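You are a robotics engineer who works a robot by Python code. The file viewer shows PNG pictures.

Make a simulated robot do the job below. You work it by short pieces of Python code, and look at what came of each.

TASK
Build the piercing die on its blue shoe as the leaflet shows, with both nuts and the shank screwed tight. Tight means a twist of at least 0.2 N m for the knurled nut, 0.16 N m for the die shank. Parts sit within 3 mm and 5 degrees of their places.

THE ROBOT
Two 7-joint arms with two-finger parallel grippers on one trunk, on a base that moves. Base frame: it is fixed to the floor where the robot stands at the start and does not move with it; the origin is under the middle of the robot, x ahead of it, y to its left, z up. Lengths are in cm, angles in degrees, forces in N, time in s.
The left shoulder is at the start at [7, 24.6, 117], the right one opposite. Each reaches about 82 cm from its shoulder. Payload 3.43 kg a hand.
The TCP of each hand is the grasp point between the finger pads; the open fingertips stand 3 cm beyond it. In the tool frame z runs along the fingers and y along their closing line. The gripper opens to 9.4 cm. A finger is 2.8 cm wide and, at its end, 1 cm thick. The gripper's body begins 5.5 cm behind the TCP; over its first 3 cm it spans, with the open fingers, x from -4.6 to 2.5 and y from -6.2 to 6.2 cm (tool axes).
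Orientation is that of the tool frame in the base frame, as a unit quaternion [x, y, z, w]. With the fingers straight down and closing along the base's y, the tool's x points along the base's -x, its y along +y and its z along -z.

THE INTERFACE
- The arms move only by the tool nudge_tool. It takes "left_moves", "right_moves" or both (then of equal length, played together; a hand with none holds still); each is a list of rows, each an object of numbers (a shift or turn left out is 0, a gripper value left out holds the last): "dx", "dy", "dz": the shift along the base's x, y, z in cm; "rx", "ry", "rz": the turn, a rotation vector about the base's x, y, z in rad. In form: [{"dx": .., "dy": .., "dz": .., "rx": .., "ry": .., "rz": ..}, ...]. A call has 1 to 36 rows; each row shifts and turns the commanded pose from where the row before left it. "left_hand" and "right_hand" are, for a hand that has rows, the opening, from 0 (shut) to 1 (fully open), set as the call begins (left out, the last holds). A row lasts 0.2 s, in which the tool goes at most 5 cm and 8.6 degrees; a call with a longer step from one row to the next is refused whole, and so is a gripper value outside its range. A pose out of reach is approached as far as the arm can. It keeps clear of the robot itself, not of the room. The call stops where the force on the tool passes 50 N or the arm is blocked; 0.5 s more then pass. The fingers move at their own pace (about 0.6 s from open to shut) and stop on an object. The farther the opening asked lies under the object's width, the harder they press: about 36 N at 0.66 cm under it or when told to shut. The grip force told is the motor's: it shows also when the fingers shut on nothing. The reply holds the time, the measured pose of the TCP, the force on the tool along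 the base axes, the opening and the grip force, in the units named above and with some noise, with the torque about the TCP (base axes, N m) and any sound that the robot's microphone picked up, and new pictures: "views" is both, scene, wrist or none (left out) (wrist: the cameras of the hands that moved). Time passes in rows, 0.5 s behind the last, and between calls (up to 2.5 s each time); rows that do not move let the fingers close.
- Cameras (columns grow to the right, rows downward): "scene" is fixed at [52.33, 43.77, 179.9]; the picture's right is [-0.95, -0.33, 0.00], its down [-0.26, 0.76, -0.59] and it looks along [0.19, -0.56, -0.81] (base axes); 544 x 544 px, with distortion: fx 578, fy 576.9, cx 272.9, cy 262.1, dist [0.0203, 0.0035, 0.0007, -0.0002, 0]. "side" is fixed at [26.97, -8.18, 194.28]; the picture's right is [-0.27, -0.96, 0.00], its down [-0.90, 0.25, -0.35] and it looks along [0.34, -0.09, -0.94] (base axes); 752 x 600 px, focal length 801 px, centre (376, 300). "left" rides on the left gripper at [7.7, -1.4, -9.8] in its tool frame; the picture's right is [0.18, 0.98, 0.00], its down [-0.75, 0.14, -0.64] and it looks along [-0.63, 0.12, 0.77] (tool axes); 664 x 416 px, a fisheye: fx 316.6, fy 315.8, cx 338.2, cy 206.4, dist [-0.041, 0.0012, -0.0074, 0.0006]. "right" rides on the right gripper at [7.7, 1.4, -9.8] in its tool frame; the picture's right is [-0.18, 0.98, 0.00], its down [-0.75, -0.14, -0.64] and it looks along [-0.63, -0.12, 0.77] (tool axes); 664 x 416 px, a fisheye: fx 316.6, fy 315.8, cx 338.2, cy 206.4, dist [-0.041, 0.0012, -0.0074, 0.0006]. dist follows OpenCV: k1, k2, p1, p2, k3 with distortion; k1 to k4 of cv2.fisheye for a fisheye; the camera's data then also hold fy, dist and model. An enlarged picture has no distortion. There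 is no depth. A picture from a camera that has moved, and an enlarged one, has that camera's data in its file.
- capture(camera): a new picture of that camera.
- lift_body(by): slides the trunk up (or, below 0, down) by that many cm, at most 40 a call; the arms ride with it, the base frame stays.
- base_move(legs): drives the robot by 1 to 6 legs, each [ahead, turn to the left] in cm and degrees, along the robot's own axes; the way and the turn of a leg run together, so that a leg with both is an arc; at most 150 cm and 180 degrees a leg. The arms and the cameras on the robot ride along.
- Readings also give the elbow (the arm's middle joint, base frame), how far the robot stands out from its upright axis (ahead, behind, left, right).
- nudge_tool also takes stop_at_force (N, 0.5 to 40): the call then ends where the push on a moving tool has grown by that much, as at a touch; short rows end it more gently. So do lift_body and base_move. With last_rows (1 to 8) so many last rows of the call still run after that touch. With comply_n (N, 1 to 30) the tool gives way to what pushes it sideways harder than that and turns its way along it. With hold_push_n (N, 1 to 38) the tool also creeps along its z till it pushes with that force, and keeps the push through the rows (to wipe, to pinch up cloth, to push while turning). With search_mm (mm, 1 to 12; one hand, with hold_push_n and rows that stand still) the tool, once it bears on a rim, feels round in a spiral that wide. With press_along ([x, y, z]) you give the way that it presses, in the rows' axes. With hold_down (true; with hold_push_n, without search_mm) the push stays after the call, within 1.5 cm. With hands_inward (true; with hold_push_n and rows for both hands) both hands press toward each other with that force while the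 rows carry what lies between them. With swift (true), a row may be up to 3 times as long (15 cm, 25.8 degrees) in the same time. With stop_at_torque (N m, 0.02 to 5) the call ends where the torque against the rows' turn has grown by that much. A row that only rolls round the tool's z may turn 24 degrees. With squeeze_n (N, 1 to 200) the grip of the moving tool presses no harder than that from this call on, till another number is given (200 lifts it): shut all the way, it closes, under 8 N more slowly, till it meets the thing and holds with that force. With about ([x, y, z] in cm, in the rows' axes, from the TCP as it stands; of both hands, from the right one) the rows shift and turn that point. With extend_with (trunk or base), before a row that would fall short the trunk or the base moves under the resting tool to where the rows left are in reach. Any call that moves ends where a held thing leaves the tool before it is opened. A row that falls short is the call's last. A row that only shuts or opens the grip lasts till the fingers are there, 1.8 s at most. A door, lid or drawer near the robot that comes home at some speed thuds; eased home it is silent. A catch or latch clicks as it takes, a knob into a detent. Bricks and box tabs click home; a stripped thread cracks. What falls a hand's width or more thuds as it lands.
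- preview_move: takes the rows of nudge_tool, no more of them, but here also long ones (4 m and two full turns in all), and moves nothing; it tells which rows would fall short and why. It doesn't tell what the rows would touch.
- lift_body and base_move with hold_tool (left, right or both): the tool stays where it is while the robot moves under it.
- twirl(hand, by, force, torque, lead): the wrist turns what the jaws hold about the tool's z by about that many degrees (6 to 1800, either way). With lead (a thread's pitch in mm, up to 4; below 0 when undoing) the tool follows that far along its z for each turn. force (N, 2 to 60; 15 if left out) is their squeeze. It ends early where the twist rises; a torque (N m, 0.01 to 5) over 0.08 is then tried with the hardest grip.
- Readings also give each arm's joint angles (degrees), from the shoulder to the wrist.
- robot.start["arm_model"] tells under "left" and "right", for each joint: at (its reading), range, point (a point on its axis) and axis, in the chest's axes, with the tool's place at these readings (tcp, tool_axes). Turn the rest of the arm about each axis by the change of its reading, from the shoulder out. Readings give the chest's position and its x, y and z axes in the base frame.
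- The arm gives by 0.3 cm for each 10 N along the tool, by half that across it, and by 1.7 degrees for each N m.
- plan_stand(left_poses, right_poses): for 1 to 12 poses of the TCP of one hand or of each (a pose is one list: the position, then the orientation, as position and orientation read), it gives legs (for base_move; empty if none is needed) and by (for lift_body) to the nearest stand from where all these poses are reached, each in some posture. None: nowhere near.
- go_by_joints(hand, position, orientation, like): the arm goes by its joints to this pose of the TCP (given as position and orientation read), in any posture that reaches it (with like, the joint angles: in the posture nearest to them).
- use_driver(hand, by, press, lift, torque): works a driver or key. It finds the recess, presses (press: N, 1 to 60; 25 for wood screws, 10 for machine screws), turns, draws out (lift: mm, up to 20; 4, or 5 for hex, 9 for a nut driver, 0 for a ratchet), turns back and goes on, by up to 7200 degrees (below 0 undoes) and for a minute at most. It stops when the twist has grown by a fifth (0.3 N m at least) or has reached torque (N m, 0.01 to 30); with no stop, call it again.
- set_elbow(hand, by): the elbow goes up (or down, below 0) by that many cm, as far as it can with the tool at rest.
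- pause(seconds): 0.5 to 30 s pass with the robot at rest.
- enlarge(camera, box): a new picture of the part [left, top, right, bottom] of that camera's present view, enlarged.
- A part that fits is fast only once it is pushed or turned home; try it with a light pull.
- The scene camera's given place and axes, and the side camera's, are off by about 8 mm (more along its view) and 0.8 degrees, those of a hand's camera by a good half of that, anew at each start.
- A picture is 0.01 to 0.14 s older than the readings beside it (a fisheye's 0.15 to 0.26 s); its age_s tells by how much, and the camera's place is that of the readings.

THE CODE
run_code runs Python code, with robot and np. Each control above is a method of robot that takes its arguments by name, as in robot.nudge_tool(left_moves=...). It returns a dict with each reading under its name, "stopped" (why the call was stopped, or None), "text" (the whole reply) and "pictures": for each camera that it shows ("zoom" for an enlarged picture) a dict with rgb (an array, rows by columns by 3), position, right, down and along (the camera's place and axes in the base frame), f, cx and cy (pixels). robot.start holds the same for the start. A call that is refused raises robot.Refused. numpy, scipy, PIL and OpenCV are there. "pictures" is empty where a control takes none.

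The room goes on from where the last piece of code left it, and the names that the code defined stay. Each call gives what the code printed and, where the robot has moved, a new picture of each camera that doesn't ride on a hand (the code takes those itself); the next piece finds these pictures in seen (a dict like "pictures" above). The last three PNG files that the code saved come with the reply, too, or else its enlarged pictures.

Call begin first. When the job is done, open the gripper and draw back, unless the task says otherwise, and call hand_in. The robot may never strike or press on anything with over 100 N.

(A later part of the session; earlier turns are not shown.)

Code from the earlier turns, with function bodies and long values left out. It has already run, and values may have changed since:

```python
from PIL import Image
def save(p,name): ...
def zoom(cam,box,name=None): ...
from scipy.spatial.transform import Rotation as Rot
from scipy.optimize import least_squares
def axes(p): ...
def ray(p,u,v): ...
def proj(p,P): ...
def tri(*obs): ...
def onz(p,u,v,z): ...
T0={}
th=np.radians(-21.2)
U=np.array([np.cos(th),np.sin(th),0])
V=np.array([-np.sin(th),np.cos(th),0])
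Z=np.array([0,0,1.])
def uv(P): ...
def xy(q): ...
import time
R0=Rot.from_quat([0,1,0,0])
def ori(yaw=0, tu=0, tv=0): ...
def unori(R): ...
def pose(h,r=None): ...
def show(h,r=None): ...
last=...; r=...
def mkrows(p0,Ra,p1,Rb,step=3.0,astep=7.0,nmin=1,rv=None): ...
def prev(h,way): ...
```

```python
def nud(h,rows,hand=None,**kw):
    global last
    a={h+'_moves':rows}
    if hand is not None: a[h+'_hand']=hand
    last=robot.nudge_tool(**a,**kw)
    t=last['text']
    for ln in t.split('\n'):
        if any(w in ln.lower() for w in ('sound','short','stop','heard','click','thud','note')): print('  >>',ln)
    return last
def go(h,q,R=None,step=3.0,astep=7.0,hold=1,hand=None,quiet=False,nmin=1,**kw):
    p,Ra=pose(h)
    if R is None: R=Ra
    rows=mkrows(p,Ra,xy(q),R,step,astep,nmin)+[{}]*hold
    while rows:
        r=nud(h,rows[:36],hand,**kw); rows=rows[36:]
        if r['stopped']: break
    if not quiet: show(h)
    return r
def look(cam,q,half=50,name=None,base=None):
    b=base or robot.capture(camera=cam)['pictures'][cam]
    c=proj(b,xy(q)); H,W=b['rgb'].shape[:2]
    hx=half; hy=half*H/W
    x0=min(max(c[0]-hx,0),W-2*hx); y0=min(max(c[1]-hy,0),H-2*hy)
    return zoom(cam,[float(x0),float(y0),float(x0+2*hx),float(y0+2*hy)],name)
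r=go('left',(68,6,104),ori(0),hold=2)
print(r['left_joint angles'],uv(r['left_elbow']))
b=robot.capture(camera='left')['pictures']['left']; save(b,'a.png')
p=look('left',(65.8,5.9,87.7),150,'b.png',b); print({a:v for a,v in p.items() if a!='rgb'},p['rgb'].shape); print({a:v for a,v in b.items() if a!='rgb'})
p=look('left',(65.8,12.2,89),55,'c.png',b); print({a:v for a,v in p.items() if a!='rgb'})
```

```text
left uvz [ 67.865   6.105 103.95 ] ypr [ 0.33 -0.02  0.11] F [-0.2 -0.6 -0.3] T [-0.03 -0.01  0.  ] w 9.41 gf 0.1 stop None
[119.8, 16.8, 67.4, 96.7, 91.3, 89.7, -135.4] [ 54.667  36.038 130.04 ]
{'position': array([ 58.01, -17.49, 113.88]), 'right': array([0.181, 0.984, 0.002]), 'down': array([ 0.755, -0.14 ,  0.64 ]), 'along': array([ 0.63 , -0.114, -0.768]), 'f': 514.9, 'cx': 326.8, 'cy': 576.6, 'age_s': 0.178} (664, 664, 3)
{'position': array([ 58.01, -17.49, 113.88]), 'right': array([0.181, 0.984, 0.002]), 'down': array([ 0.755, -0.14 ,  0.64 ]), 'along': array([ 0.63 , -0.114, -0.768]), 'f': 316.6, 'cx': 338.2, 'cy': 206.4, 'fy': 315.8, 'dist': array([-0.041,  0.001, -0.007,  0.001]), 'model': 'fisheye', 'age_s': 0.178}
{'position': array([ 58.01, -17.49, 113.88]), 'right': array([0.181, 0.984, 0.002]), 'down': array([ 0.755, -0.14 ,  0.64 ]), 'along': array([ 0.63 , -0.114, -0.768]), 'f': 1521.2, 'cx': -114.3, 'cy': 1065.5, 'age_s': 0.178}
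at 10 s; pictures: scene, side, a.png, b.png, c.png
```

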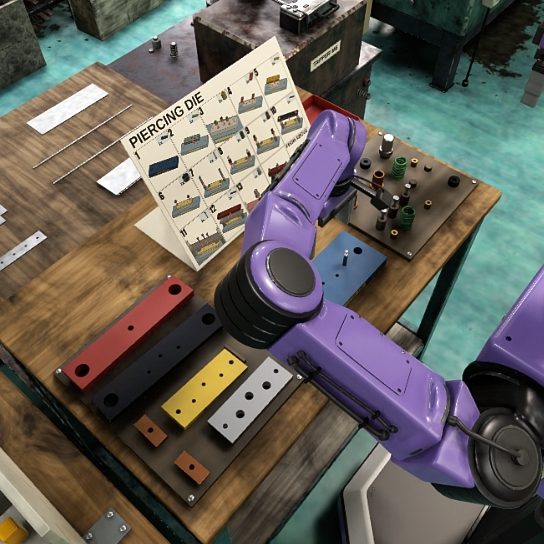

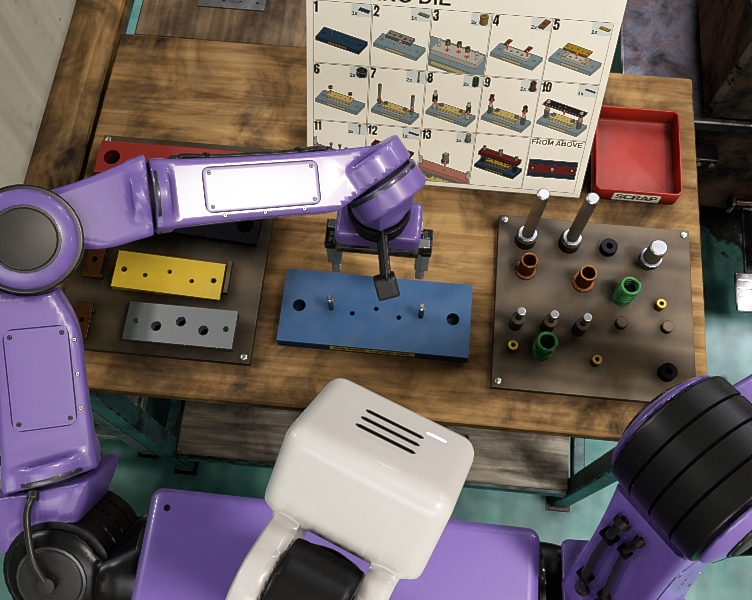

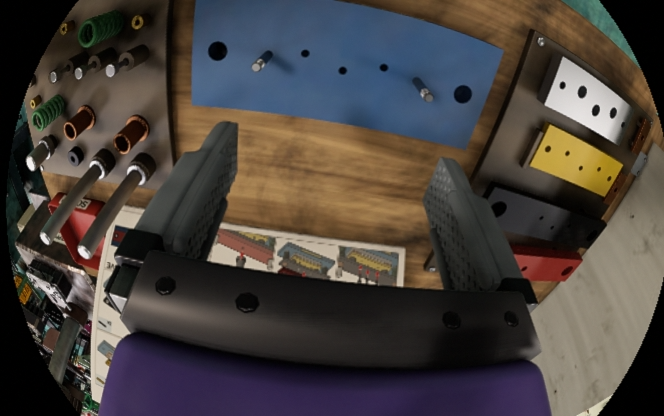

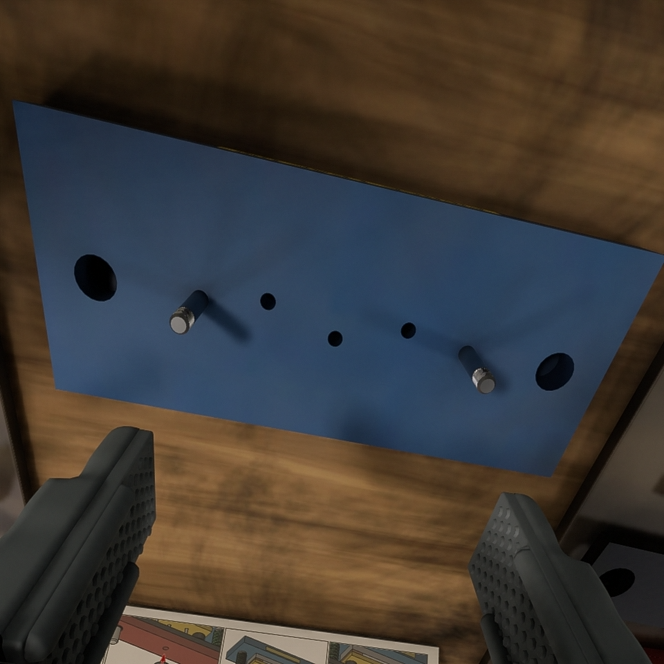

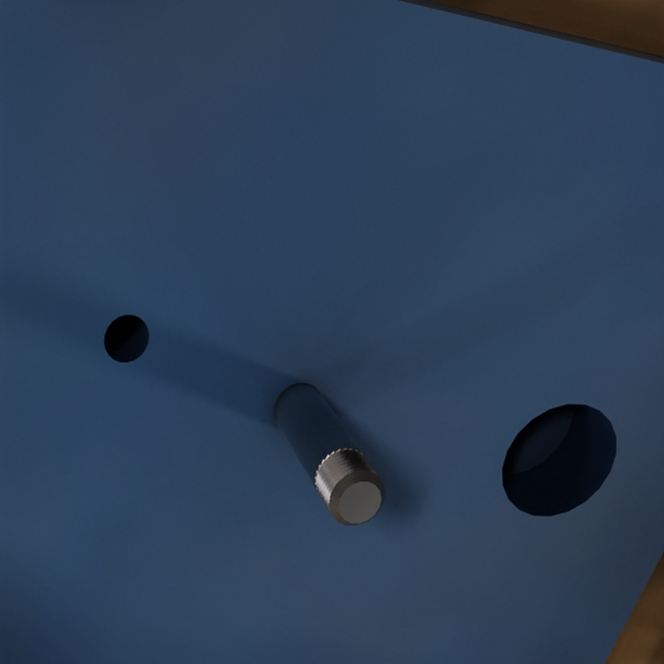

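```python
from scipy import ndimage as ndi
cal={k:np.zeros(6) for k in ('left','right','side','scene')}
def cor(p,cam=None,c=None):
    cam=cam or p['cam']; c=cal[cam] if c is None else c
    A=axes(p); u_,s_,vt=np.linalg.svd(A); A=u_@vt
    A2=Rot.from_rotvec(c[:3]).as_matrix()@A
    q=dict(p); q['right'],q['down'],q['along']=A2; q['position']=np.array(p['position'])+A.T@c[3:6]; q['raw']=p
    return q
MB=np.array([U,V,Z])
def XY(Q): return np.array(Q,float)@MB
def cap(cam):
    p=robot.capture(camera=cam)['pictures'][cam]; p['cam']=cam; return cor(p)
def zm(cam,box):
    p=robot.enlarge(camera=cam,box=[float(x) for x in box])['pictures']['zoom']; p['cam']=cam; return cor(p)
def look(cam,q,half=55,name=None,base=None):
    b=base or cap(cam)
    c=proj(b,xy(q)); H,W=b['rgb'].shape[:2]
    x0=min(max(c[0]-half,0),W-2*half); y0=min(max(c[1]-half,0),H-2*half) if H>2*half else 0
    p=zm(cam,[x0,y0,x0+2*half,min(H,y0+2*half)])
    if name: save(p,name)
    return p
def samp(p,Q,img=None):
    sh=Q.shape[:-1]; px=proj(p,XY(Q.reshape(-1,3))).astype(np.float32)
    img=p['rgb'] if img is None else img
    o=np.stack([ndi.map_coordinates(img[...,k].astype(np.float32),[px[:,1]-PO,px[:,0]-PO],order=1,cval=np.nan) for k in range(3)],-1)
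    return o.reshape(*sh,3)
PO=0.0
def ortho(p,q,half=2.0,n=400,hv=None):
    # top view: up = +u, left = +v
    hv=hv or half; m=int(n*hv/half)
    a=np.linspace(half,-half,n); b=np.linspace(hv,-hv,m); A,B=np.meshgrid(a,b,indexing='ij')
    Q=np.stack([q[0]+A,q[1]+B,np.full_like(A,q[2])],-1)
    return np.nan_to_num(samp(p,Q)).astype(np.uint8)
def circ(p,q,r,search=0.6,sign=0,rtol=0.08,fixr=False,arc=None):
    # sign=+1: darker inside, -1: brighter inside, 0: any colour step
    q=np.array(q,float); ang=np.linspace(0,2*np.pi,72,endpoint=False)
    if arc is not None: ang=np.radians(np.linspace(arc[0],arc[1],72))
    ca,sa=np.cos(ang),np.sin(ang)
    img=np.log(ndi.gaussian_filter(p['rgb'].astype(np.float32),(0.7,0.7,0))+12)
    def step(d): return np.linalg.norm(d,axis=-1) if sign==0 else sign*d.sum(-1)/1.7
    if search>0:
        g=np.arange(-search,search+1e-6,0.03); A,B=np.meshgrid(g,g,indexing='ij')
        def ring(rr): return samp(p,np.stack([q[0]+A[...,None]+rr*ca[::2],q[1]+B[...,None]+rr*sa[::2],np.full(A.shape+(36,),q[2])],-1),img)
        sc=np.nan_to_num(np.clip(step(ring(r+0.05)-ring(r-0.05)),-0.4,0.4)).mean(-1)
        i=np.unravel_index(sc.argmax(),sc.shape); q[0]+=A[i]; q[1]+=B[i]
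    for w in (rtol,rtol*0.6):
        t=np.linspace(-w,w,41); rr=r+t
        Q=np.stack([q[0]+rr[None]*ca[:,None],q[1]+rr[None]*sa[:,None],np.full((72,41),q[2])],-1)
        s=samp(p,Q,img); gr=np.nan_to_num(step(s[:,4:]-s[:,:-4])); 
        k=gr.argmax(1); wt=gr.max(1); ok=(wt>0.25*np.median(wt))&(wt>0)&(k>0)&(k<36)
        if ok.sum()<20: return None
        e=t[2:-2][k]+r; pu=q[0]+e*ca; pv=q[1]+e*sa
        f=lambda x:(np.hypot(pu-x[0],pv-x[1])-(r if fixr else x[2]))[ok]
        o=least_squares(f,[q[0],q[1],r],loss='cauchy',f_scale=0.01); q[:2]=o.x[:2]; r=r if fixr else o.x[2]
    return dict(q=q,r=r,res=float(np.median(np.abs(o.fun))),n=int(ok.sum()),px=proj(p,xy(q)),con=float(np.median(wt)))
b=cap('left')
F={'hR':([65.8,-5.0,87.7],0.8),'hL':([65.8,16.8,87.7],0.8),'s1':([65.3,2.65,87.7],0.3),'s2':([66.6,5.9,87.7],0.3),'s3':([65.3,9.15,87.7],0.3)}
p=look('left',(65.8,5.9,87.7),150,None,b)
Image.fromarray(ortho(p,(65.8,5.9,87.7),7,400,15)).save('a.png')
for k,(q,r_) in F.items(): print(k,circ(p,q,r_,1.2,1))
```

```text
hR {'q': array([66.679, -4.672, 87.7  ]), 'r': np.float64(0.8163797992654599), 'res': 0.008703744130407587, 'n': 38, 'px': array([ 93.077, 174.506]), 'con': 0.2231031209230423}
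hL None
s1 {'q': array([66.207,  3.069, 87.7  ]), 'r': np.float64(0.32323938905732363), 'res': 0.007633456961465002, 'n': 72, 'px': array([267.539, 199.027]), 'con': 0.2769280672073364}
s2 {'q': array([67.203,  6.403, 87.7  ]), 'r': np.float64(0.3223460252647235), 'res': 0.006432134110572529, 'n': 72, 'px': array([334.686, 236.261]), 'con': 0.25940024852752686}
s3 {'q': array([66.2  ,  9.741, 87.7  ]), 'r': np.float64(0.32651320915912047), 'res': 0.006472150038754454, 'n': 70, 'px': array([408.001, 228.115]), 'con': 0.252512127161026}
at 10 s; pictures: a.png
```

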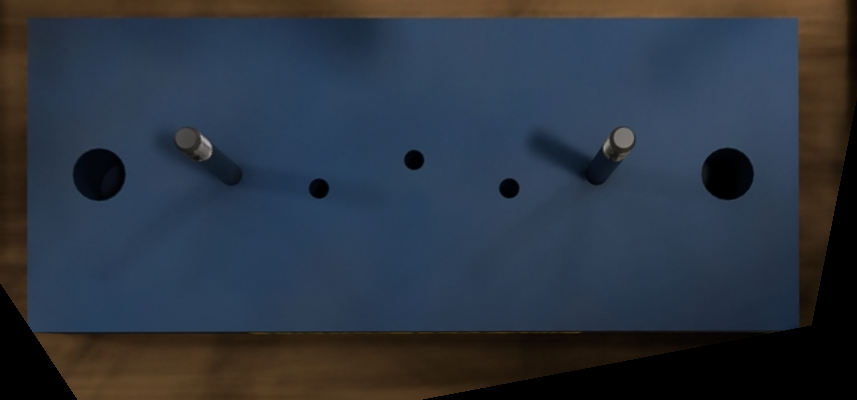

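```python
F={'hR':[[66.5,-4.6,87.7],0.9,1],'hL':[[66.5,17.4,87.7],0.9,1],'s1':[[66.1,3.07,87.7],0.325,1],'s2':[[67.1,6.4,87.7],0.325,1],'s3':[[66.1,9.74,87.7],0.325,1]}
VIEWS=[]
def vis(b,q):
    c=proj(b,xy(q)); d=(xy(q)-b['position'])@b['along']; H,W=b['rgb'].shape[:2]
    if b['cam'] in('left','right'): return d>0 and 60<c[0]<W-60 and -15<c[1]<275
    return d>0 and 0<c[0]<W and 0<c[1]<H
def survey(cam,names,half=55,search=1.2,verbose=True):
    b=cap(cam); v=dict(cam=cam,b=b['raw'],z={},o={},pose=pose(cam) if cam in('left','right') else None)
    for k in names:
        q,r_,sg=F[k]
        if not vis(b,q): continue
        p=look(cam,q,half,None,b); v['z'][k]=p['raw']
        c=circ(p,q,r_,search,sg)
        if c and c['n']>55 and c['res']<0.015 and abs(c['r']-r_)<0.07:
            v['o'][k]=c['px']
            if verbose: print('   ',k,c['q'],round(c['r'],3),round(c['res'],4),c['n'])
        elif verbose: print('   ',k,'fail',c and (c['q'],round(c['r'],3),round(c['res'],4),c['n']))
    VIEWS.append(v); return v
SH=['hR','hL','s1','s2','s3']
t0=time.time()
survey('left',SH)
for q,o in [((67,6,98.5),(0,)),((65,5,103),(45,)),((66,0,104),(90,))]:
    go('left',q,ori(*o),hold=3); print(last['left_joint angles']); survey('left',SH)
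print(time.time()-t0)
```

```text
hR [66.721 -4.574 87.7  ] 0.908 0.0035 72
    hL [66.699 17.461 87.7  ] 0.915 0.0043 72
    s1 [66.215  3.076 87.7  ] 0.345 0.0021 72
    s2 [67.208  6.412 87.7  ] 0.346 0.0015 72
    s3 [66.211  9.756 87.7  ] 0.347 0.002 72
left uvz [67.025  6.004 98.58 ] ypr [-0.23 -0.13  0.09] F [ 0.4  0.6 -0.5] T [-0.02  0.02 -0.01] w 9.41 gf 0.1 stop None
[114.7, 16.3, 65.1, 99.5, 87.9, 83.2, -129.8]
    hR [66.664 -4.638 87.7  ] 0.904 0.0033 72
    hL [66.678 17.297 87.7  ] 0.912 0.0039 72
    s1 [66.171  2.988 87.7  ] 0.347 0.0018 72
    s2 [67.17   6.307 87.7  ] 0.348 0.0024 72
    s3 [66.179  9.637 87.7  ] 0.349 0.0017 72
left uvz [ 64.876   5.074 103.03 ] ypr [44.74  0.16 -0.03] F [-0.4 -0.6 -0.5] T [-0.    0.03  0.02] w 9.41 gf 0.1 stop None
[120.3, 16.4, 68.0, 102.0, 91.4, 87.1, -84.4]
    hR [66.65  -4.497 87.7  ] 0.909 0.0033 72
    hL [66.624 17.441 87.7  ] 0.908 0.0035 72
    s1 [66.145  3.137 87.7  ] 0.346 0.002 72
    s2 [67.136  6.462 87.7  ] 0.346 0.0021 72
    s3 [66.137  9.782 87.7  ] 0.347 0.0024 72
left uvz [ 66.079  -0.101 103.94 ] ypr [90.42  0.09 -0.06] F [ 0.1 -0.3  0.3] T [ 0.01 -0.04  0.  ] w 9.41 gf 0.1 stop None
[118.8, 6.6, 69.9, 90.7, 93.0, 89.8, -40.7]
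    hR [66.521 -4.638 87.7  ] 0.916 0.003 72
    hL [66.505 17.326 87.7  ] 0.907 0.0043 60
    s1 [66.02   3.033 87.7  ] 0.348 0.0021 72
    s2 [67.013  6.359 87.7  ] 0.345 0.0026 72
    s3 [66.008  9.686 87.7  ] 0.349 0.0022 72
58.57445526123047
at 16 s; pictures: scene, side, 069_zoom.png, 070_zoom.png, 071_zoom.png
```

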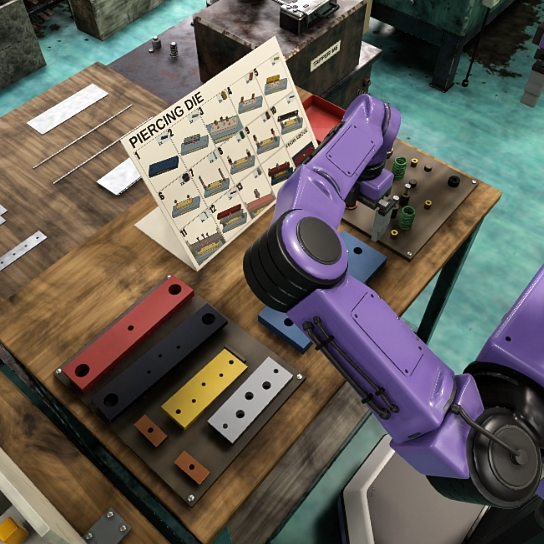

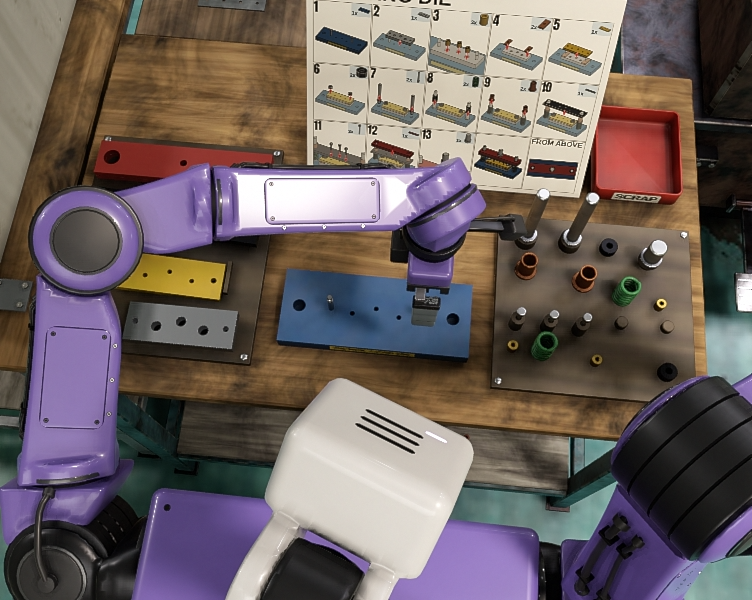

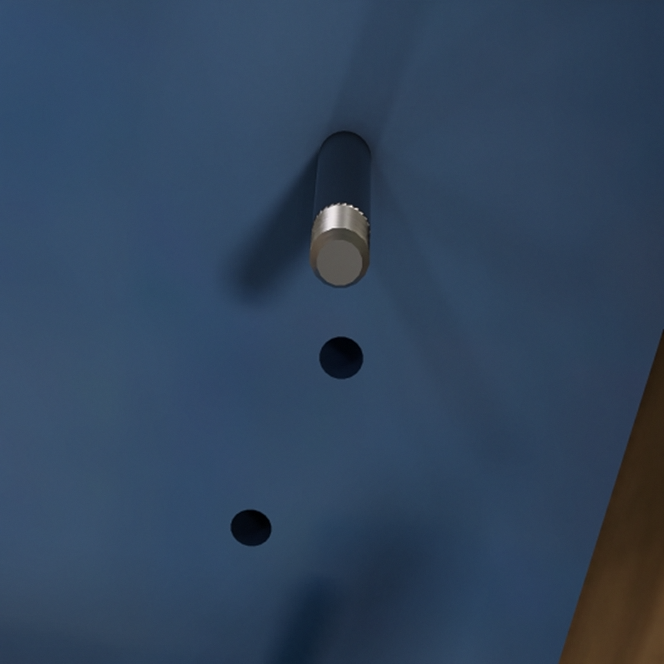

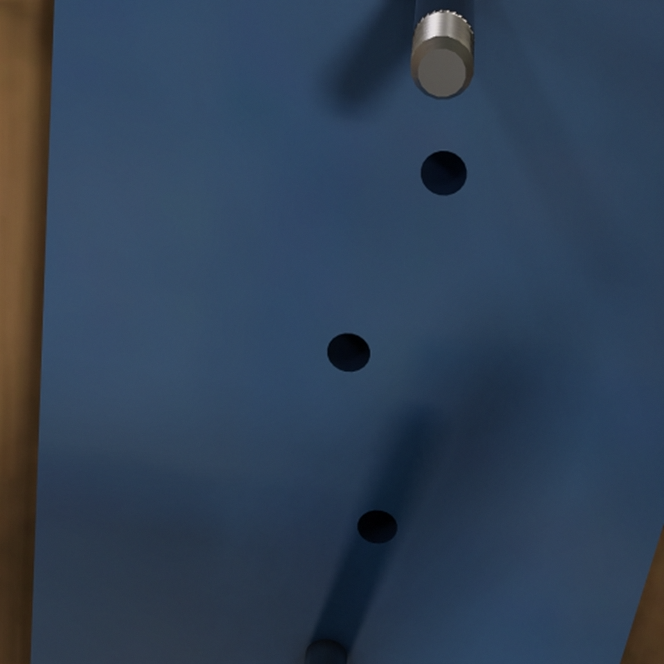

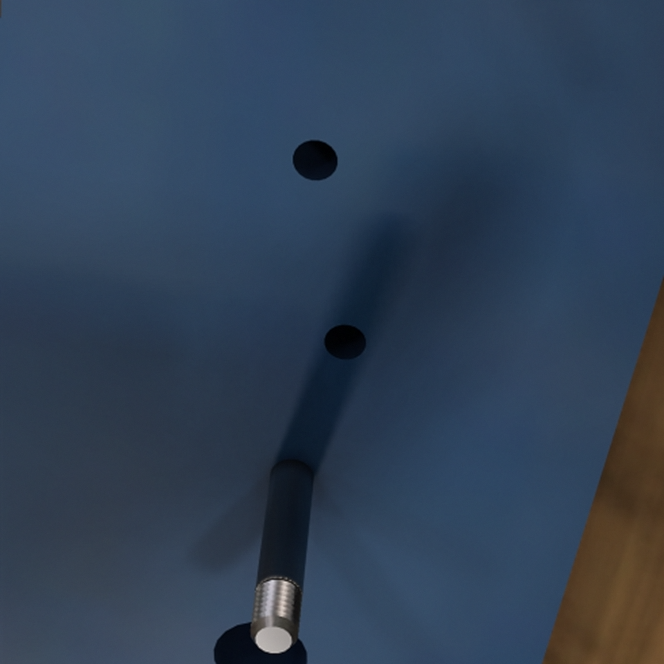

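```python
for k in SH: F[k][1]=0.91 if k[0]=='h' else 0.347
for q,o in [((66,2,98),(90,)),((65,4,103),(135,)),((63,6,106),(172,)),((64,4,103),(110,14,0)),((63,3,103),(70,0,14)),((67,4,103),(60,-10,-12))]:
    go('left',q,ori(*o),hold=3); print(last['left_joint angles']); survey('left',SH,search=0.6)
Image.new('RGB',(8,8)).save('a.png')
```

```text
left uvz [66.089  2.166 98.06 ] ypr [89.76  0.25 -0.04] F [ 0.3  0.8 -0.2] T [ 0.02  0.02 -0.04] w 9.41 gf 0.1 stop None
[113.8, 9.4, 66.1, 95.4, 89.2, 82.7, -36.8]
    hR [66.599 -4.659 87.7  ] 0.918 0.0026 59
    hL [66.526 17.289 87.7  ] 0.909 0.0049 57
    s1 [66.081  3.006 87.7  ] 0.349 0.0014 72
    s2 [67.063  6.334 87.7  ] 0.348 0.002 72
    s3 [66.061  9.647 87.7  ] 0.349 0.0017 72
left uvz [ 64.919   3.857 102.94 ] ypr [135.28  -0.14  -0.09] F [ 0.1 -0.2  0.1] T [ 0.01 -0.01 -0.02] w 9.41 gf 0.1 stop None
[119.9, 14.2, 68.2, 100.3, 91.8, 86.7, 6.7]
    hR [66.541 -4.755 87.7  ] 0.916 0.0043 72
    hL fail (array([66.748, 16.876, 87.7  ]), np.float64(0.894), 0.0172, 59)
    s1 [66.031  2.923 87.7  ] 0.348 0.0018 72
    s2 [67.038  6.255 87.7  ] 0.347 0.0024 72
    s3 [66.039  9.578 87.7  ] 0.351 0.0017 72
left uvz [ 63.12    6.088 106.13 ] ypr [171.88   0.04  -0.34] F [0.5 0.5 0. ] T [ 0.   -0.03  0.01] w 9.41 gf 0.0 stop None
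[124.5, 19.6, 69.5, 106.5, 93.2, 89.3, 43.0]
    hR [66.547 -4.859 87.7  ] 0.908 0.0034 72
    hL [66.521 17.126 87.7  ] 0.908 0.0038 72
    s1 [66.037  2.818 87.7  ] 0.345 0.0021 72
    s2 [67.033  6.152 87.7  ] 0.345 0.0019 72
    s3 [66.028  9.471 87.7  ] 0.349 0.0019 72
left uvz [ 63.974   3.941 102.97 ] ypr [109.89  13.92   0.36] F [-0.3 -0.1 -0.1] T [0.03 0.01 0.02] w 9.41 gf 0.0 stop None
[123.2, 4.0, 64.9, 94.3, 90.5, 99.4, -23.4]
    hL [66.453 17.231 87.7  ] 0.911 0.0042 59
    s1 [66.002  2.931 87.7  ] 0.35 0.0024 72
    s2 [66.99   6.265 87.7  ] 0.347 0.0022 72
    s3 [65.978  9.591 87.7  ] 0.35 0.0025 72
left uvz [ 62.998   2.973 102.88 ] ypr [70.25 -0.01 13.65] F [-1.   0.3  0.3] T [ 0.   -0.01  0.  ] w 9.41 gf 0.0 stop None
[114.3, 12.5, 71.1, 93.5, 97.7, 96.4, -67.2]
    hR [66.625 -4.568 87.7  ] 0.909 0.0036 72
    hL [66.53  17.329 87.7  ] 0.904 0.0034 65
    s1 [66.098  3.058 87.7  ] 0.347 0.002 72
    s2 [67.073  6.383 87.7  ] 0.345 0.0023 72
    s3 [66.07   9.685 87.7  ] 0.346 0.0023 72
left uvz [ 66.905   3.963 102.93 ] ypr [ 59.61  -9.92 -11.92] F [-0.5  0.2 -0.2] T [-0.02 -0.02  0.  ] w 9.41 gf 0.1 stop None
[119.0, 21.8, 69.4, 109.0, 81.8, 73.2, -57.2]
    hR [66.54  -4.717 87.7  ] 0.911 0.0027 56
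    hL fail (array([66.506, 17.231, 87.7  ]), np.float64(0.904), 0.0032, 53)
    s1 [66.024  2.942 87.7  ] 0.347 0.002 72
    s2 [67.014  6.267 87.7  ] 0.346 0.0018 72
    s3 [66.016  9.581 87.7  ] 0.347 0.0019 72
at 27 s; pictures: scene, side, a.png
```

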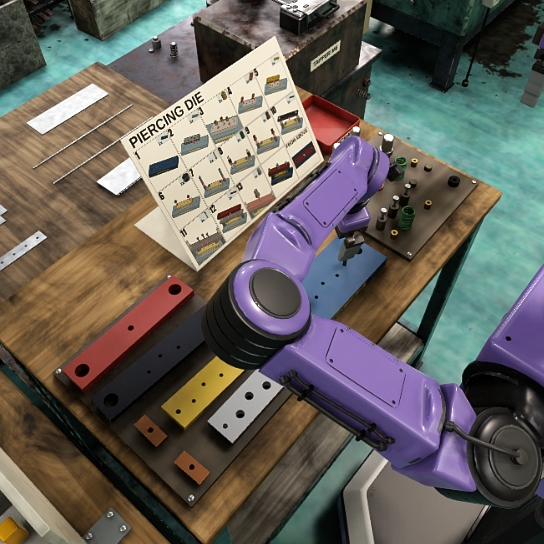

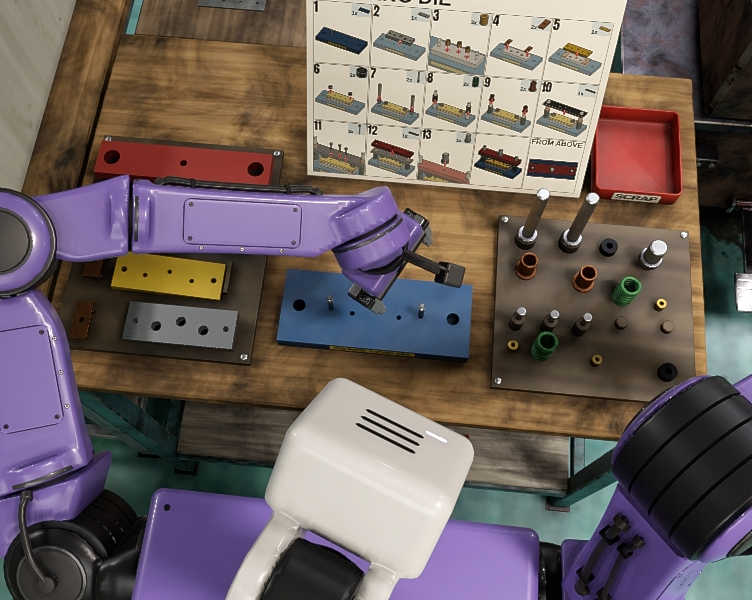

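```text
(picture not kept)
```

```python
def BA(views,cams,sp=0.04,sr=0.0015,pxs=0.3,verbose=True,flat=None,apply=True):
    names=sorted({k for v in views for k in v['o']}); ni={k:i for i,k in enumerate(names)}
    nc,nn,nv=len(cams),len(names),len(views)
    x0=np.concatenate([np.concatenate([cal[c] for c in cams]) if cams else [],np.concatenate([F[k][0] for k in names]),np.zeros(6*nv)])
    pre=[]
    for v in views:
        ks=list(v['o']); A=axes(v['b']); u_,s_,vt=np.linalg.svd(A); A=u_@vt
        n=np.array([[(v['o'][k][0]-v['z'][k]['cx'])/v['z'][k]['f'],(v['o'][k][1]-v['z'][k]['cy'])/v['z'][k]['f']] for k in ks]).reshape(-1,2)
        pre.append((np.array([ni[k] for k in ks],int),n,np.array([v['z'][k]['f'] for k in ks]),A,np.array(v['b']['position'])))
    def fun(x,parts=False):
        P=XY(x[6*nc:6*nc+3*nn].reshape(-1,3)); D=x[6*nc+3*nn:].reshape(-1,6); out=[]; pr=[]
        for v,(ix,n,f,A,o),d in zip(views,pre,D):
            c=x[6*cams.index(v['cam']):][:6] if v['cam'] in cams else cal[v['cam']]
            o2=o+A.T@c[3:]; A2=Rot.from_rotvec(c[:3]).as_matrix()@A
            if v['pose'] is not None:
                Rd=Rot.from_rotvec(d[3:]).as_matrix(); t=v['pose'][0]
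                o2=t+Rd@(o2-t)+d[:3]; A2=A2@Rd.T
            cc=(P[ix]-o2)@A2.T
            out.append(((cc[:,:2]/cc[:,2:]-n)*f[:,None]).ravel()/pxs); pr.append(np.r_[d[:3]/sp,d[3:]/sr])
        cp=[np.r_[x[6*i:6*i+3]/0.02,x[6*i+3:6*i+6]/1.0] for i in range(nc)]
        Pq=x[6*nc:6*nc+3*nn].reshape(-1,3)
        ex=[(Pq[:,2]-np.array([F[k][0][2] for k in names]))/3.]
        for g in (flat or []):
            g=[ni[k] for k in g if k in ni]
            if len(g)>1: ex.append((Pq[g,2]-Pq[g,2].mean())/0.005)
        if parts: return out
        return np.concatenate(out+pr+cp+ex)
    o=least_squares(fun,x0,x_scale='jac',loss='soft_l1',f_scale=2.5); x=o.x
    sd=np.sqrt(np.diag(np.linalg.pinv(o.jac.T@o.jac)))
    for i,c in enumerate(cams):
        if apply: cal[c]=x[6*i:6*i+6].copy()
        print(c,np.degrees(x[6*i:6*i+3]),x[6*i+3:6*i+6],'sd',np.degrees(sd[6*i:6*i+3]),sd[6*i+3:6*i+6])
    for k in names:
        q=x[6*nc+3*ni[k]:][:3]
        if apply: F[k][0]=q.copy()
        print(k,q,sd[6*nc+3*ni[k]:][:3],sum(k in v['o'] for v in views))
    D=x[6*nc+3*nn:].reshape(-1,6)
    for v,d,e in zip(views,D,fun(x,True)):
        v['d']=d
        if verbose: print(v['cam'],uv(d[:3]),np.degrees(uv(d[3:])),'px',np.round(np.sqrt(np.mean(e**2))*pxs,2) if len(e) else None)
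BA(VIEWS,['left'],flat=[SH])
```

```text
left [ 0.144  0.421 -0.09 ] [ 0.076 -0.23   0.016] sd [0.07  0.149 0.177] [0.04  0.081 0.094]
hL [66.685 17.278 87.507] [0.056 0.063 0.145] 8
hR [66.603 -4.752 87.506] [0.039 0.043 0.145] 9
s1 [66.132  2.926 87.508] [0.02  0.02  0.145] 10
s2 [67.144  6.26  87.508] [0.023 0.023 0.145] 10
s3 [66.158  9.598 87.507] [0.03  0.032 0.145] 10
left [ 0.008 -0.028 -0.042] [-0.086 -0.021 -0.006] px 0.13
left [0.034 0.02  0.043] [ 0.041 -0.029  0.097] px 0.13
left [-0.033 -0.073  0.06 ] [-0.076  0.032  0.031] px 0.05
left [-0.005 -0.028 -0.043] [-0.013  0.004  0.068] px 0.14
left [-0.027  0.013 -0.026] [-0.011  0.033 -0.064] px 0.18
left [-0.024 -0.007 -0.035] [-0.001  0.028  0.048] px 0.18
left [0.018 0.025 0.01 ] [ 0.004 -0.03   0.015] px 0.14
left [ 0.027  0.023 -0.031] [-0.017 -0.031 -0.05 ] px 0.11
left [-0.01  -0.014  0.075] [-0.011  0.005 -0.103] px 0.16
left [0.01  0.069 0.005] [ 0.112 -0.008 -0.025] px 0.09
at 27 s; pictures: none, as the robot has not moved
```

```python
off=np.array([0.85,0.4,-0.2])
for k in T0: T0[k+'']=T0[k]
G0={k:uv(v)+off for k,v in T0.items()}
go('left',(66,26,102),ori(90),hold=3); print(last['left_joint angles'],uv(last['left_elbow']))
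b=cap('left'); save(b,'a.png')
p=look('left',(66,34,88.8),150,'b.png',b)
Image.fromarray(ortho(p,(68,36,88.8),12,600,16)).save('c.png')
```

```text
left uvz [ 66.12   25.979 101.94 ] ypr [90.33 -0.03  0.16] F [-0.2 -0.2 -0.1] T [-0.01 -0.01 -0.01] w 9.41 gf 0.0 stop None
[129.8, 52.0, 52.8, 118.4, 82.5, 90.7, -60.0] [ 45.887  51.735 128.33 ]
at 30 s; pictures: scene, side, a.png, b.png, c.png
```

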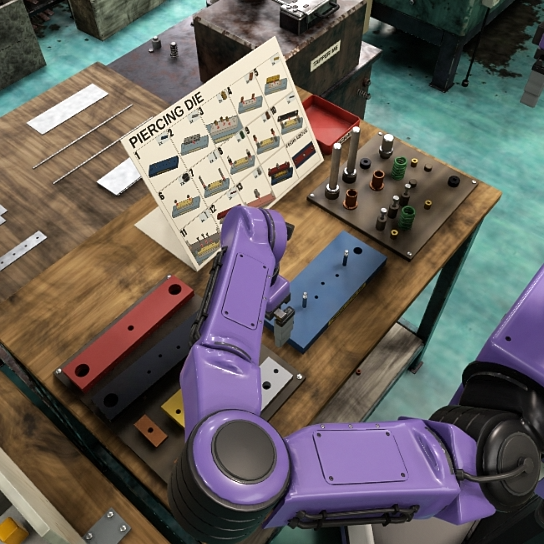

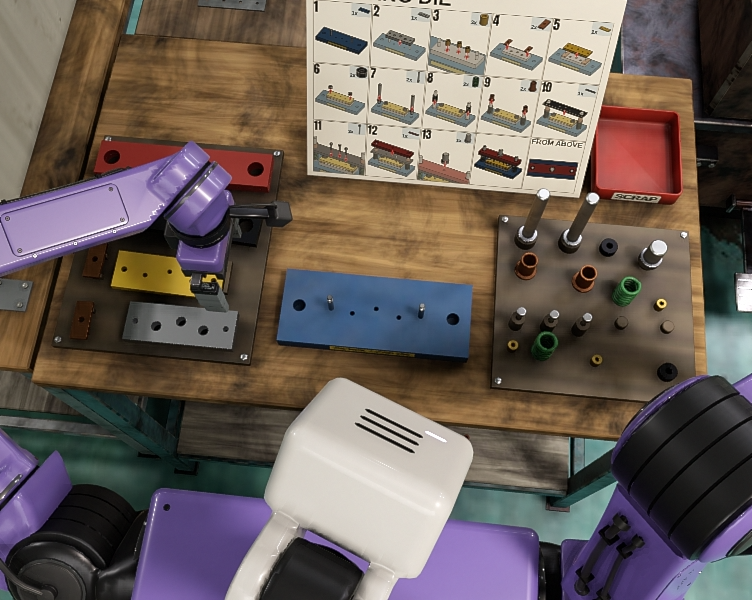

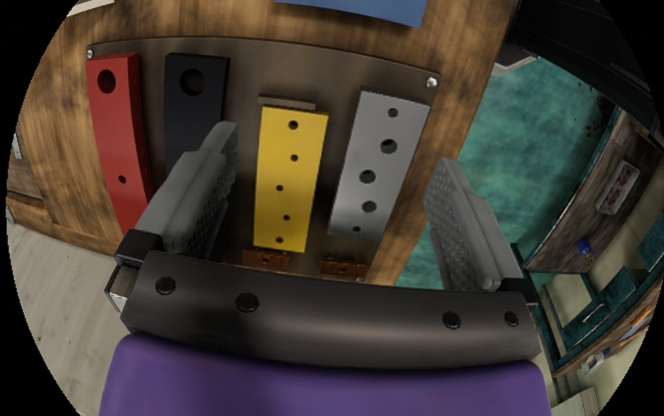

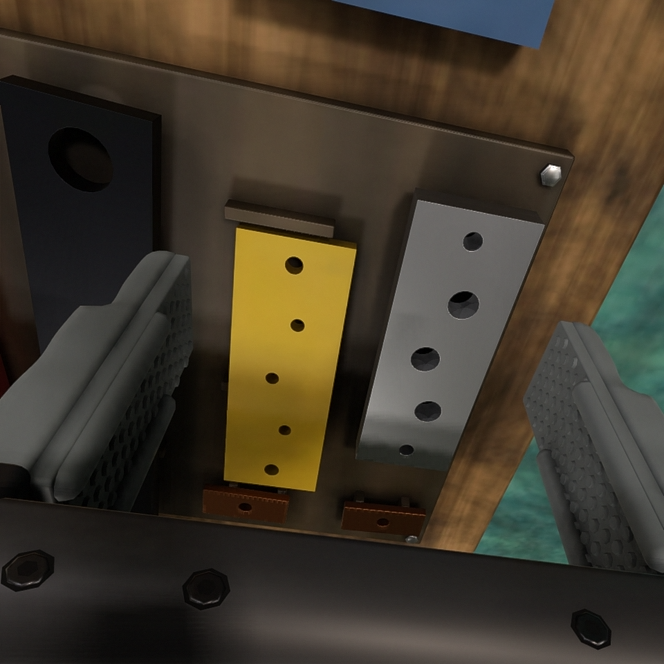

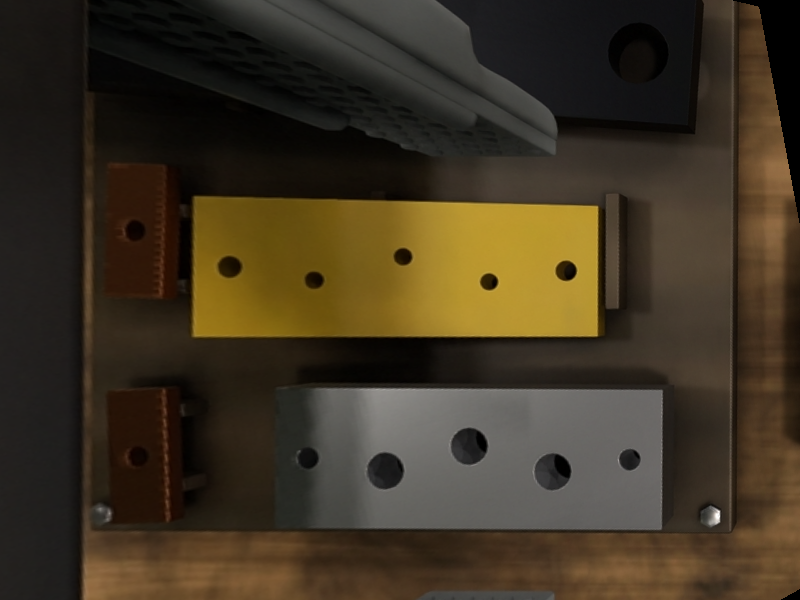

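```python
F.update({'gR':[[61.64,26.84,88.8],0.43,0],'g1':[[61.16,29.92,88.8],0.72,0],'g2':[[62.16,33.24,88.8],0.72,0],'g3':[[61.2,36.6,88.8],0.72,0],'gL':[[61.68,39.6,88.8],0.43,0],
 'yR':[[69.3,30.0,87.4],0.43,1],'y1':[[68.8,33.1,87.75],0.35,1],'y2':[[69.8,36.4,88.1],0.35,1],'y3':[[68.8,39.6,88.45],0.35,1],'yL':[[69.3,42.6,88.8],0.43,1],
 'a1':[[70.8,47.5,87.9],0.43,0],'a2':[[61.5,47.3,87.9],0.43,0],
 'kR':[[77.95,26.55,88.45],1.15,0],'kL':[[79.4,48.3,88.45],1.15,0],'rR':[[86.95,26.3,89.1],1.15,1],'rM':[[86.95,37.15,89.1],0.5,1],'rL':[[86.95,48.05,89.1],1.15,1]})
GR=['gR','g1','g2','g3','gL']; YE=['yR','y1','y2','y3','yL']
survey('left',GR+YE+['kR','rR'],search=0.5)
go('left',(64,33,99),ori(90),hold=3); print(last['left_joint angles'],uv(last['left_elbow']))
survey('left',GR+YE+['a1','a2'],search=0.5)
go('left',(69,36,101),ori(30),hold=3); print(last['left_joint angles'],uv(last['left_elbow']))
survey('left',GR+YE+['a1','a2'],search=0.5)
save(cap('left'),'a.png')
```

```text
gR [61.594 26.808 88.8  ] 0.426 0.0033 72
    g1 [61.103 29.9   88.8  ] 0.735 0.003 72
    g2 [62.113 33.251 88.8  ] 0.734 0.0038 72
    g3 [61.138 36.597 88.8  ] 0.734 0.0034 72
    gL [61.647 39.696 88.8  ] 0.42 0.0049 72
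    yR [69.254 30.046 87.4  ] 0.435 0.0047 72
    y1 [68.762 33.102 87.75 ] 0.357 0.0046 72
    y2 [69.785 36.433 88.1  ] 0.363 0.0065 72
    y3 [68.799 39.776 88.45 ] 0.365 0.0082 72
    yL [69.317 42.835 88.8  ] 0.447 0.0137 72
    kR fail (array([78.046, 26.59 , 88.45 ]), np.float64(1.226), 0.0047, 65)
    rR [87.145 26.257 89.1  ] 1.218 0.0097 62
left uvz [64.066 32.99  99.12 ] ypr [89.85  0.06  0.09] F [-0.2  0.9 -1.2] T [ 0.    0.02 -0.01] w 9.41 gf 0.2 stop None
[134.9, 66.4, 43.2, 124.1, 73.9, 92.4, -68.0] [ 40.728  56.159 124.92 ]
    gR [61.547 26.861 88.8  ] 0.427 0.0025 72
    g1 [61.063 29.937 88.8  ] 0.734 0.0028 72
    g2 [62.076 33.269 88.8  ] 0.734 0.0025 72
    g3 [61.089 36.609 88.8  ] 0.735 0.0031 72
    gL [61.605 39.684 88.8  ] 0.428 0.0039 70
    yR [69.188 30.1   87.4  ] 0.427 0.0035 72
    y1 [68.697 33.142 87.75 ] 0.352 0.0028 72
    y2 [69.71  36.445 88.1  ] 0.357 0.0044 72
    y3 [68.72  39.769 88.45 ] 0.36 0.0045 72
    yL [69.236 42.802 88.8  ] 0.443 0.0096 72
    a1 [70.778 47.709 87.9  ] 0.422 0.0045 72
    a2 [61.418 47.59  87.9  ] 0.423 0.006 72
left uvz [ 68.933  36.037 100.98 ] ypr [29.92 -0.31  0.11] F [ 0.3 -0.2 -0.2] T [0.01 0.01 0.03] w 9.41 gf 0.1 stop None
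[136.7, 61.5, 40.8, 112.0, 80.0, 91.7, -137.7] [ 41.996  54.935 126.73 ]
    g2 [61.955 33.159 88.8  ] 0.734 0.0027 59
    g3 [60.964 36.502 88.8  ] 0.733 0.0035 72
    gL [61.475 39.579 88.8  ] 0.427 0.0053 71
    yR [69.077 30.012 87.4  ] 0.425 0.0041 72
    y1 [68.585 33.058 87.75 ] 0.348 0.0037 72
    y2 [69.598 36.377 88.1  ] 0.352 0.0038 72
    y3 [68.611 39.699 88.45 ] 0.356 0.0045 72
    yL [69.112 42.754 88.8  ] 0.438 0.0075 72
    a1 [70.672 47.689 87.9  ] 0.427 0.0069 58
    a2 [61.28  47.534 87.9  ] 0.424 0.0067 70
at 34 s; pictures: scene, side, a.png
```

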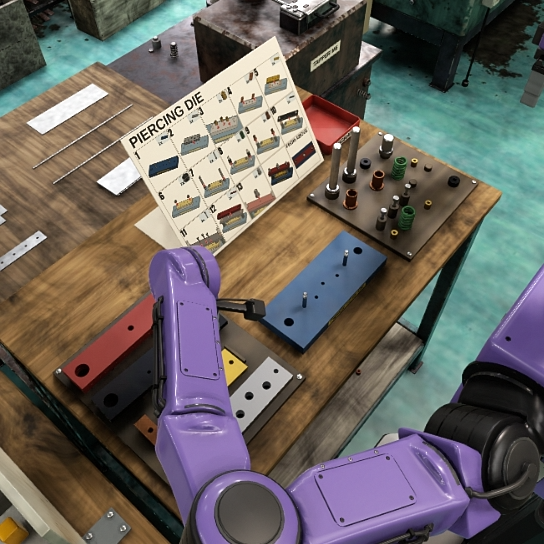

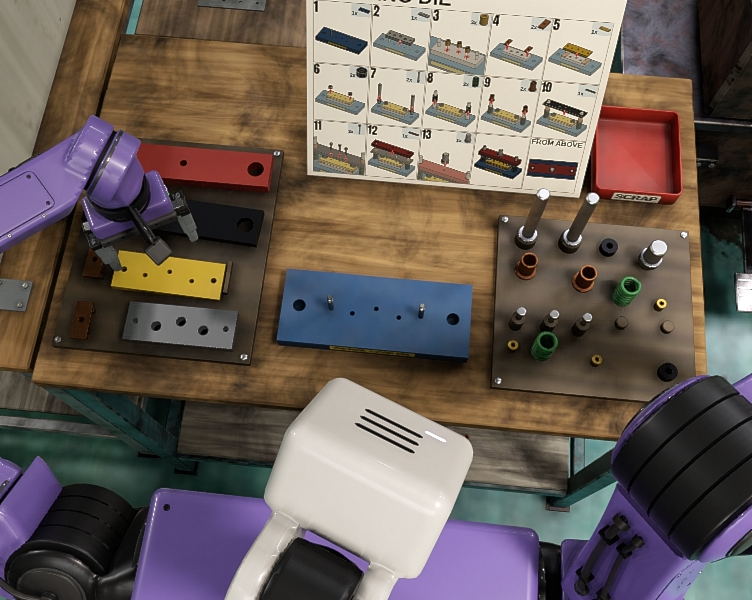

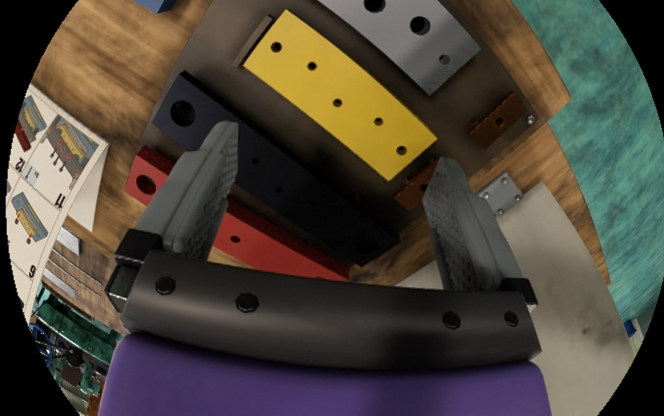

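```python
for k in ('kR','kL','rR','rL'): F[k][1]=1.22
d=np.array(F['kL'][0])-F['kR'][0]; d/=np.linalg.norm(d); n=np.array([d[1],-d[0],0]); c=(np.array(F['kL'][0])+F['kR'][0])/2
F.update({'k1':[c-3.33*d-0.5*n,0.35,0],'k2':[c+0.5*n,0.35,0],'k3':[c+3.33*d-0.5*n,0.35,0]})
BK=['kR','k1','k2','k3','kL']; RD=['rR','rM','rL']
go('left',(80,36,101),ori(30),hold=3); print(last['left_joint angles'],uv(last['left_elbow']))
survey('left',BK+RD+['a1'],search=0.5)
go('left',(82,31,101),ori(90),hold=3); print(last['left_joint angles'],uv(last['left_elbow']))
survey('left',BK+RD+['a1'],search=0.5)
save(cap('left'),'a.png')
p=look('left',(82,36,88.8),170); Image.fromarray(ortho(p,(82,37,88.6),10,500,16)).save('b.png')
```

```text
left uvz [ 79.819  36.151 101.05 ] ypr [30.03  0.15 -0.05] F [-0.4 -0.7  0.3] T [ 0.02  0.01 -0.02] w 9.41 gf 0.1 stop None
[122.4, 43.5, 46.9, 82.9, 89.6, 89.4, -148.8] [ 49.473  48.932 127.05 ]
    kR fail (array([77.853, 26.802, 88.45 ]), np.float64(1.233), 0.0033, 47)
    k1 [77.872 34.514 88.45 ] 0.317 0.0025 72
    k2 [79.099 37.782 88.45 ] 0.316 0.0033 72
    k3 [78.322 41.184 88.45 ] 0.313 0.003 72
    kL fail (array([79.587, 48.19 , 88.45 ]), np.float64(1.223), 0.015, 43)
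    rR [86.983 26.462 89.1  ] 1.245 0.0052 72
    rM [87.035 37.531 89.1  ] 0.545 0.0035 72
    rL [87.085 48.599 89.1  ] 1.239 0.0065 72
    a1 [70.655 47.915 87.9  ] 0.427 0.0064 72
left uvz [ 82.22   31.011 100.84 ] ypr [90.26  0.13  0.19] F [-0.2  0.2 -0.7] T [-0.   -0.02  0.02] w 9.41 gf 0.0 stop None
[117.9, 34.6, 50.3, 75.9, 91.9, 89.7, -86.4] [ 52.62   44.801 127.25 ]
    kR [78.063 26.735 88.45 ] 1.235 0.0055 67
    k1 [78.064 34.44  88.45 ] 0.313 0.0024 72
    k2 [79.279 37.712 88.45 ] 0.31 0.0024 72
    k3 [78.499 41.103 88.45 ] 0.309 0.0045 72
    kL [79.517 48.722 88.45 ] 1.223 0.0087 67
    rR [87.155 26.439 89.1  ] 1.242 0.0043 72
    rM [87.18  37.486 89.1  ] 0.545 0.0039 72
    rL [87.205 48.533 89.1  ] 1.23 0.0061 72
    a1 [70.877 47.8   87.9  ] 0.42 0.0059 72
at 38 s; pictures: scene, side, a.png, b.png
```

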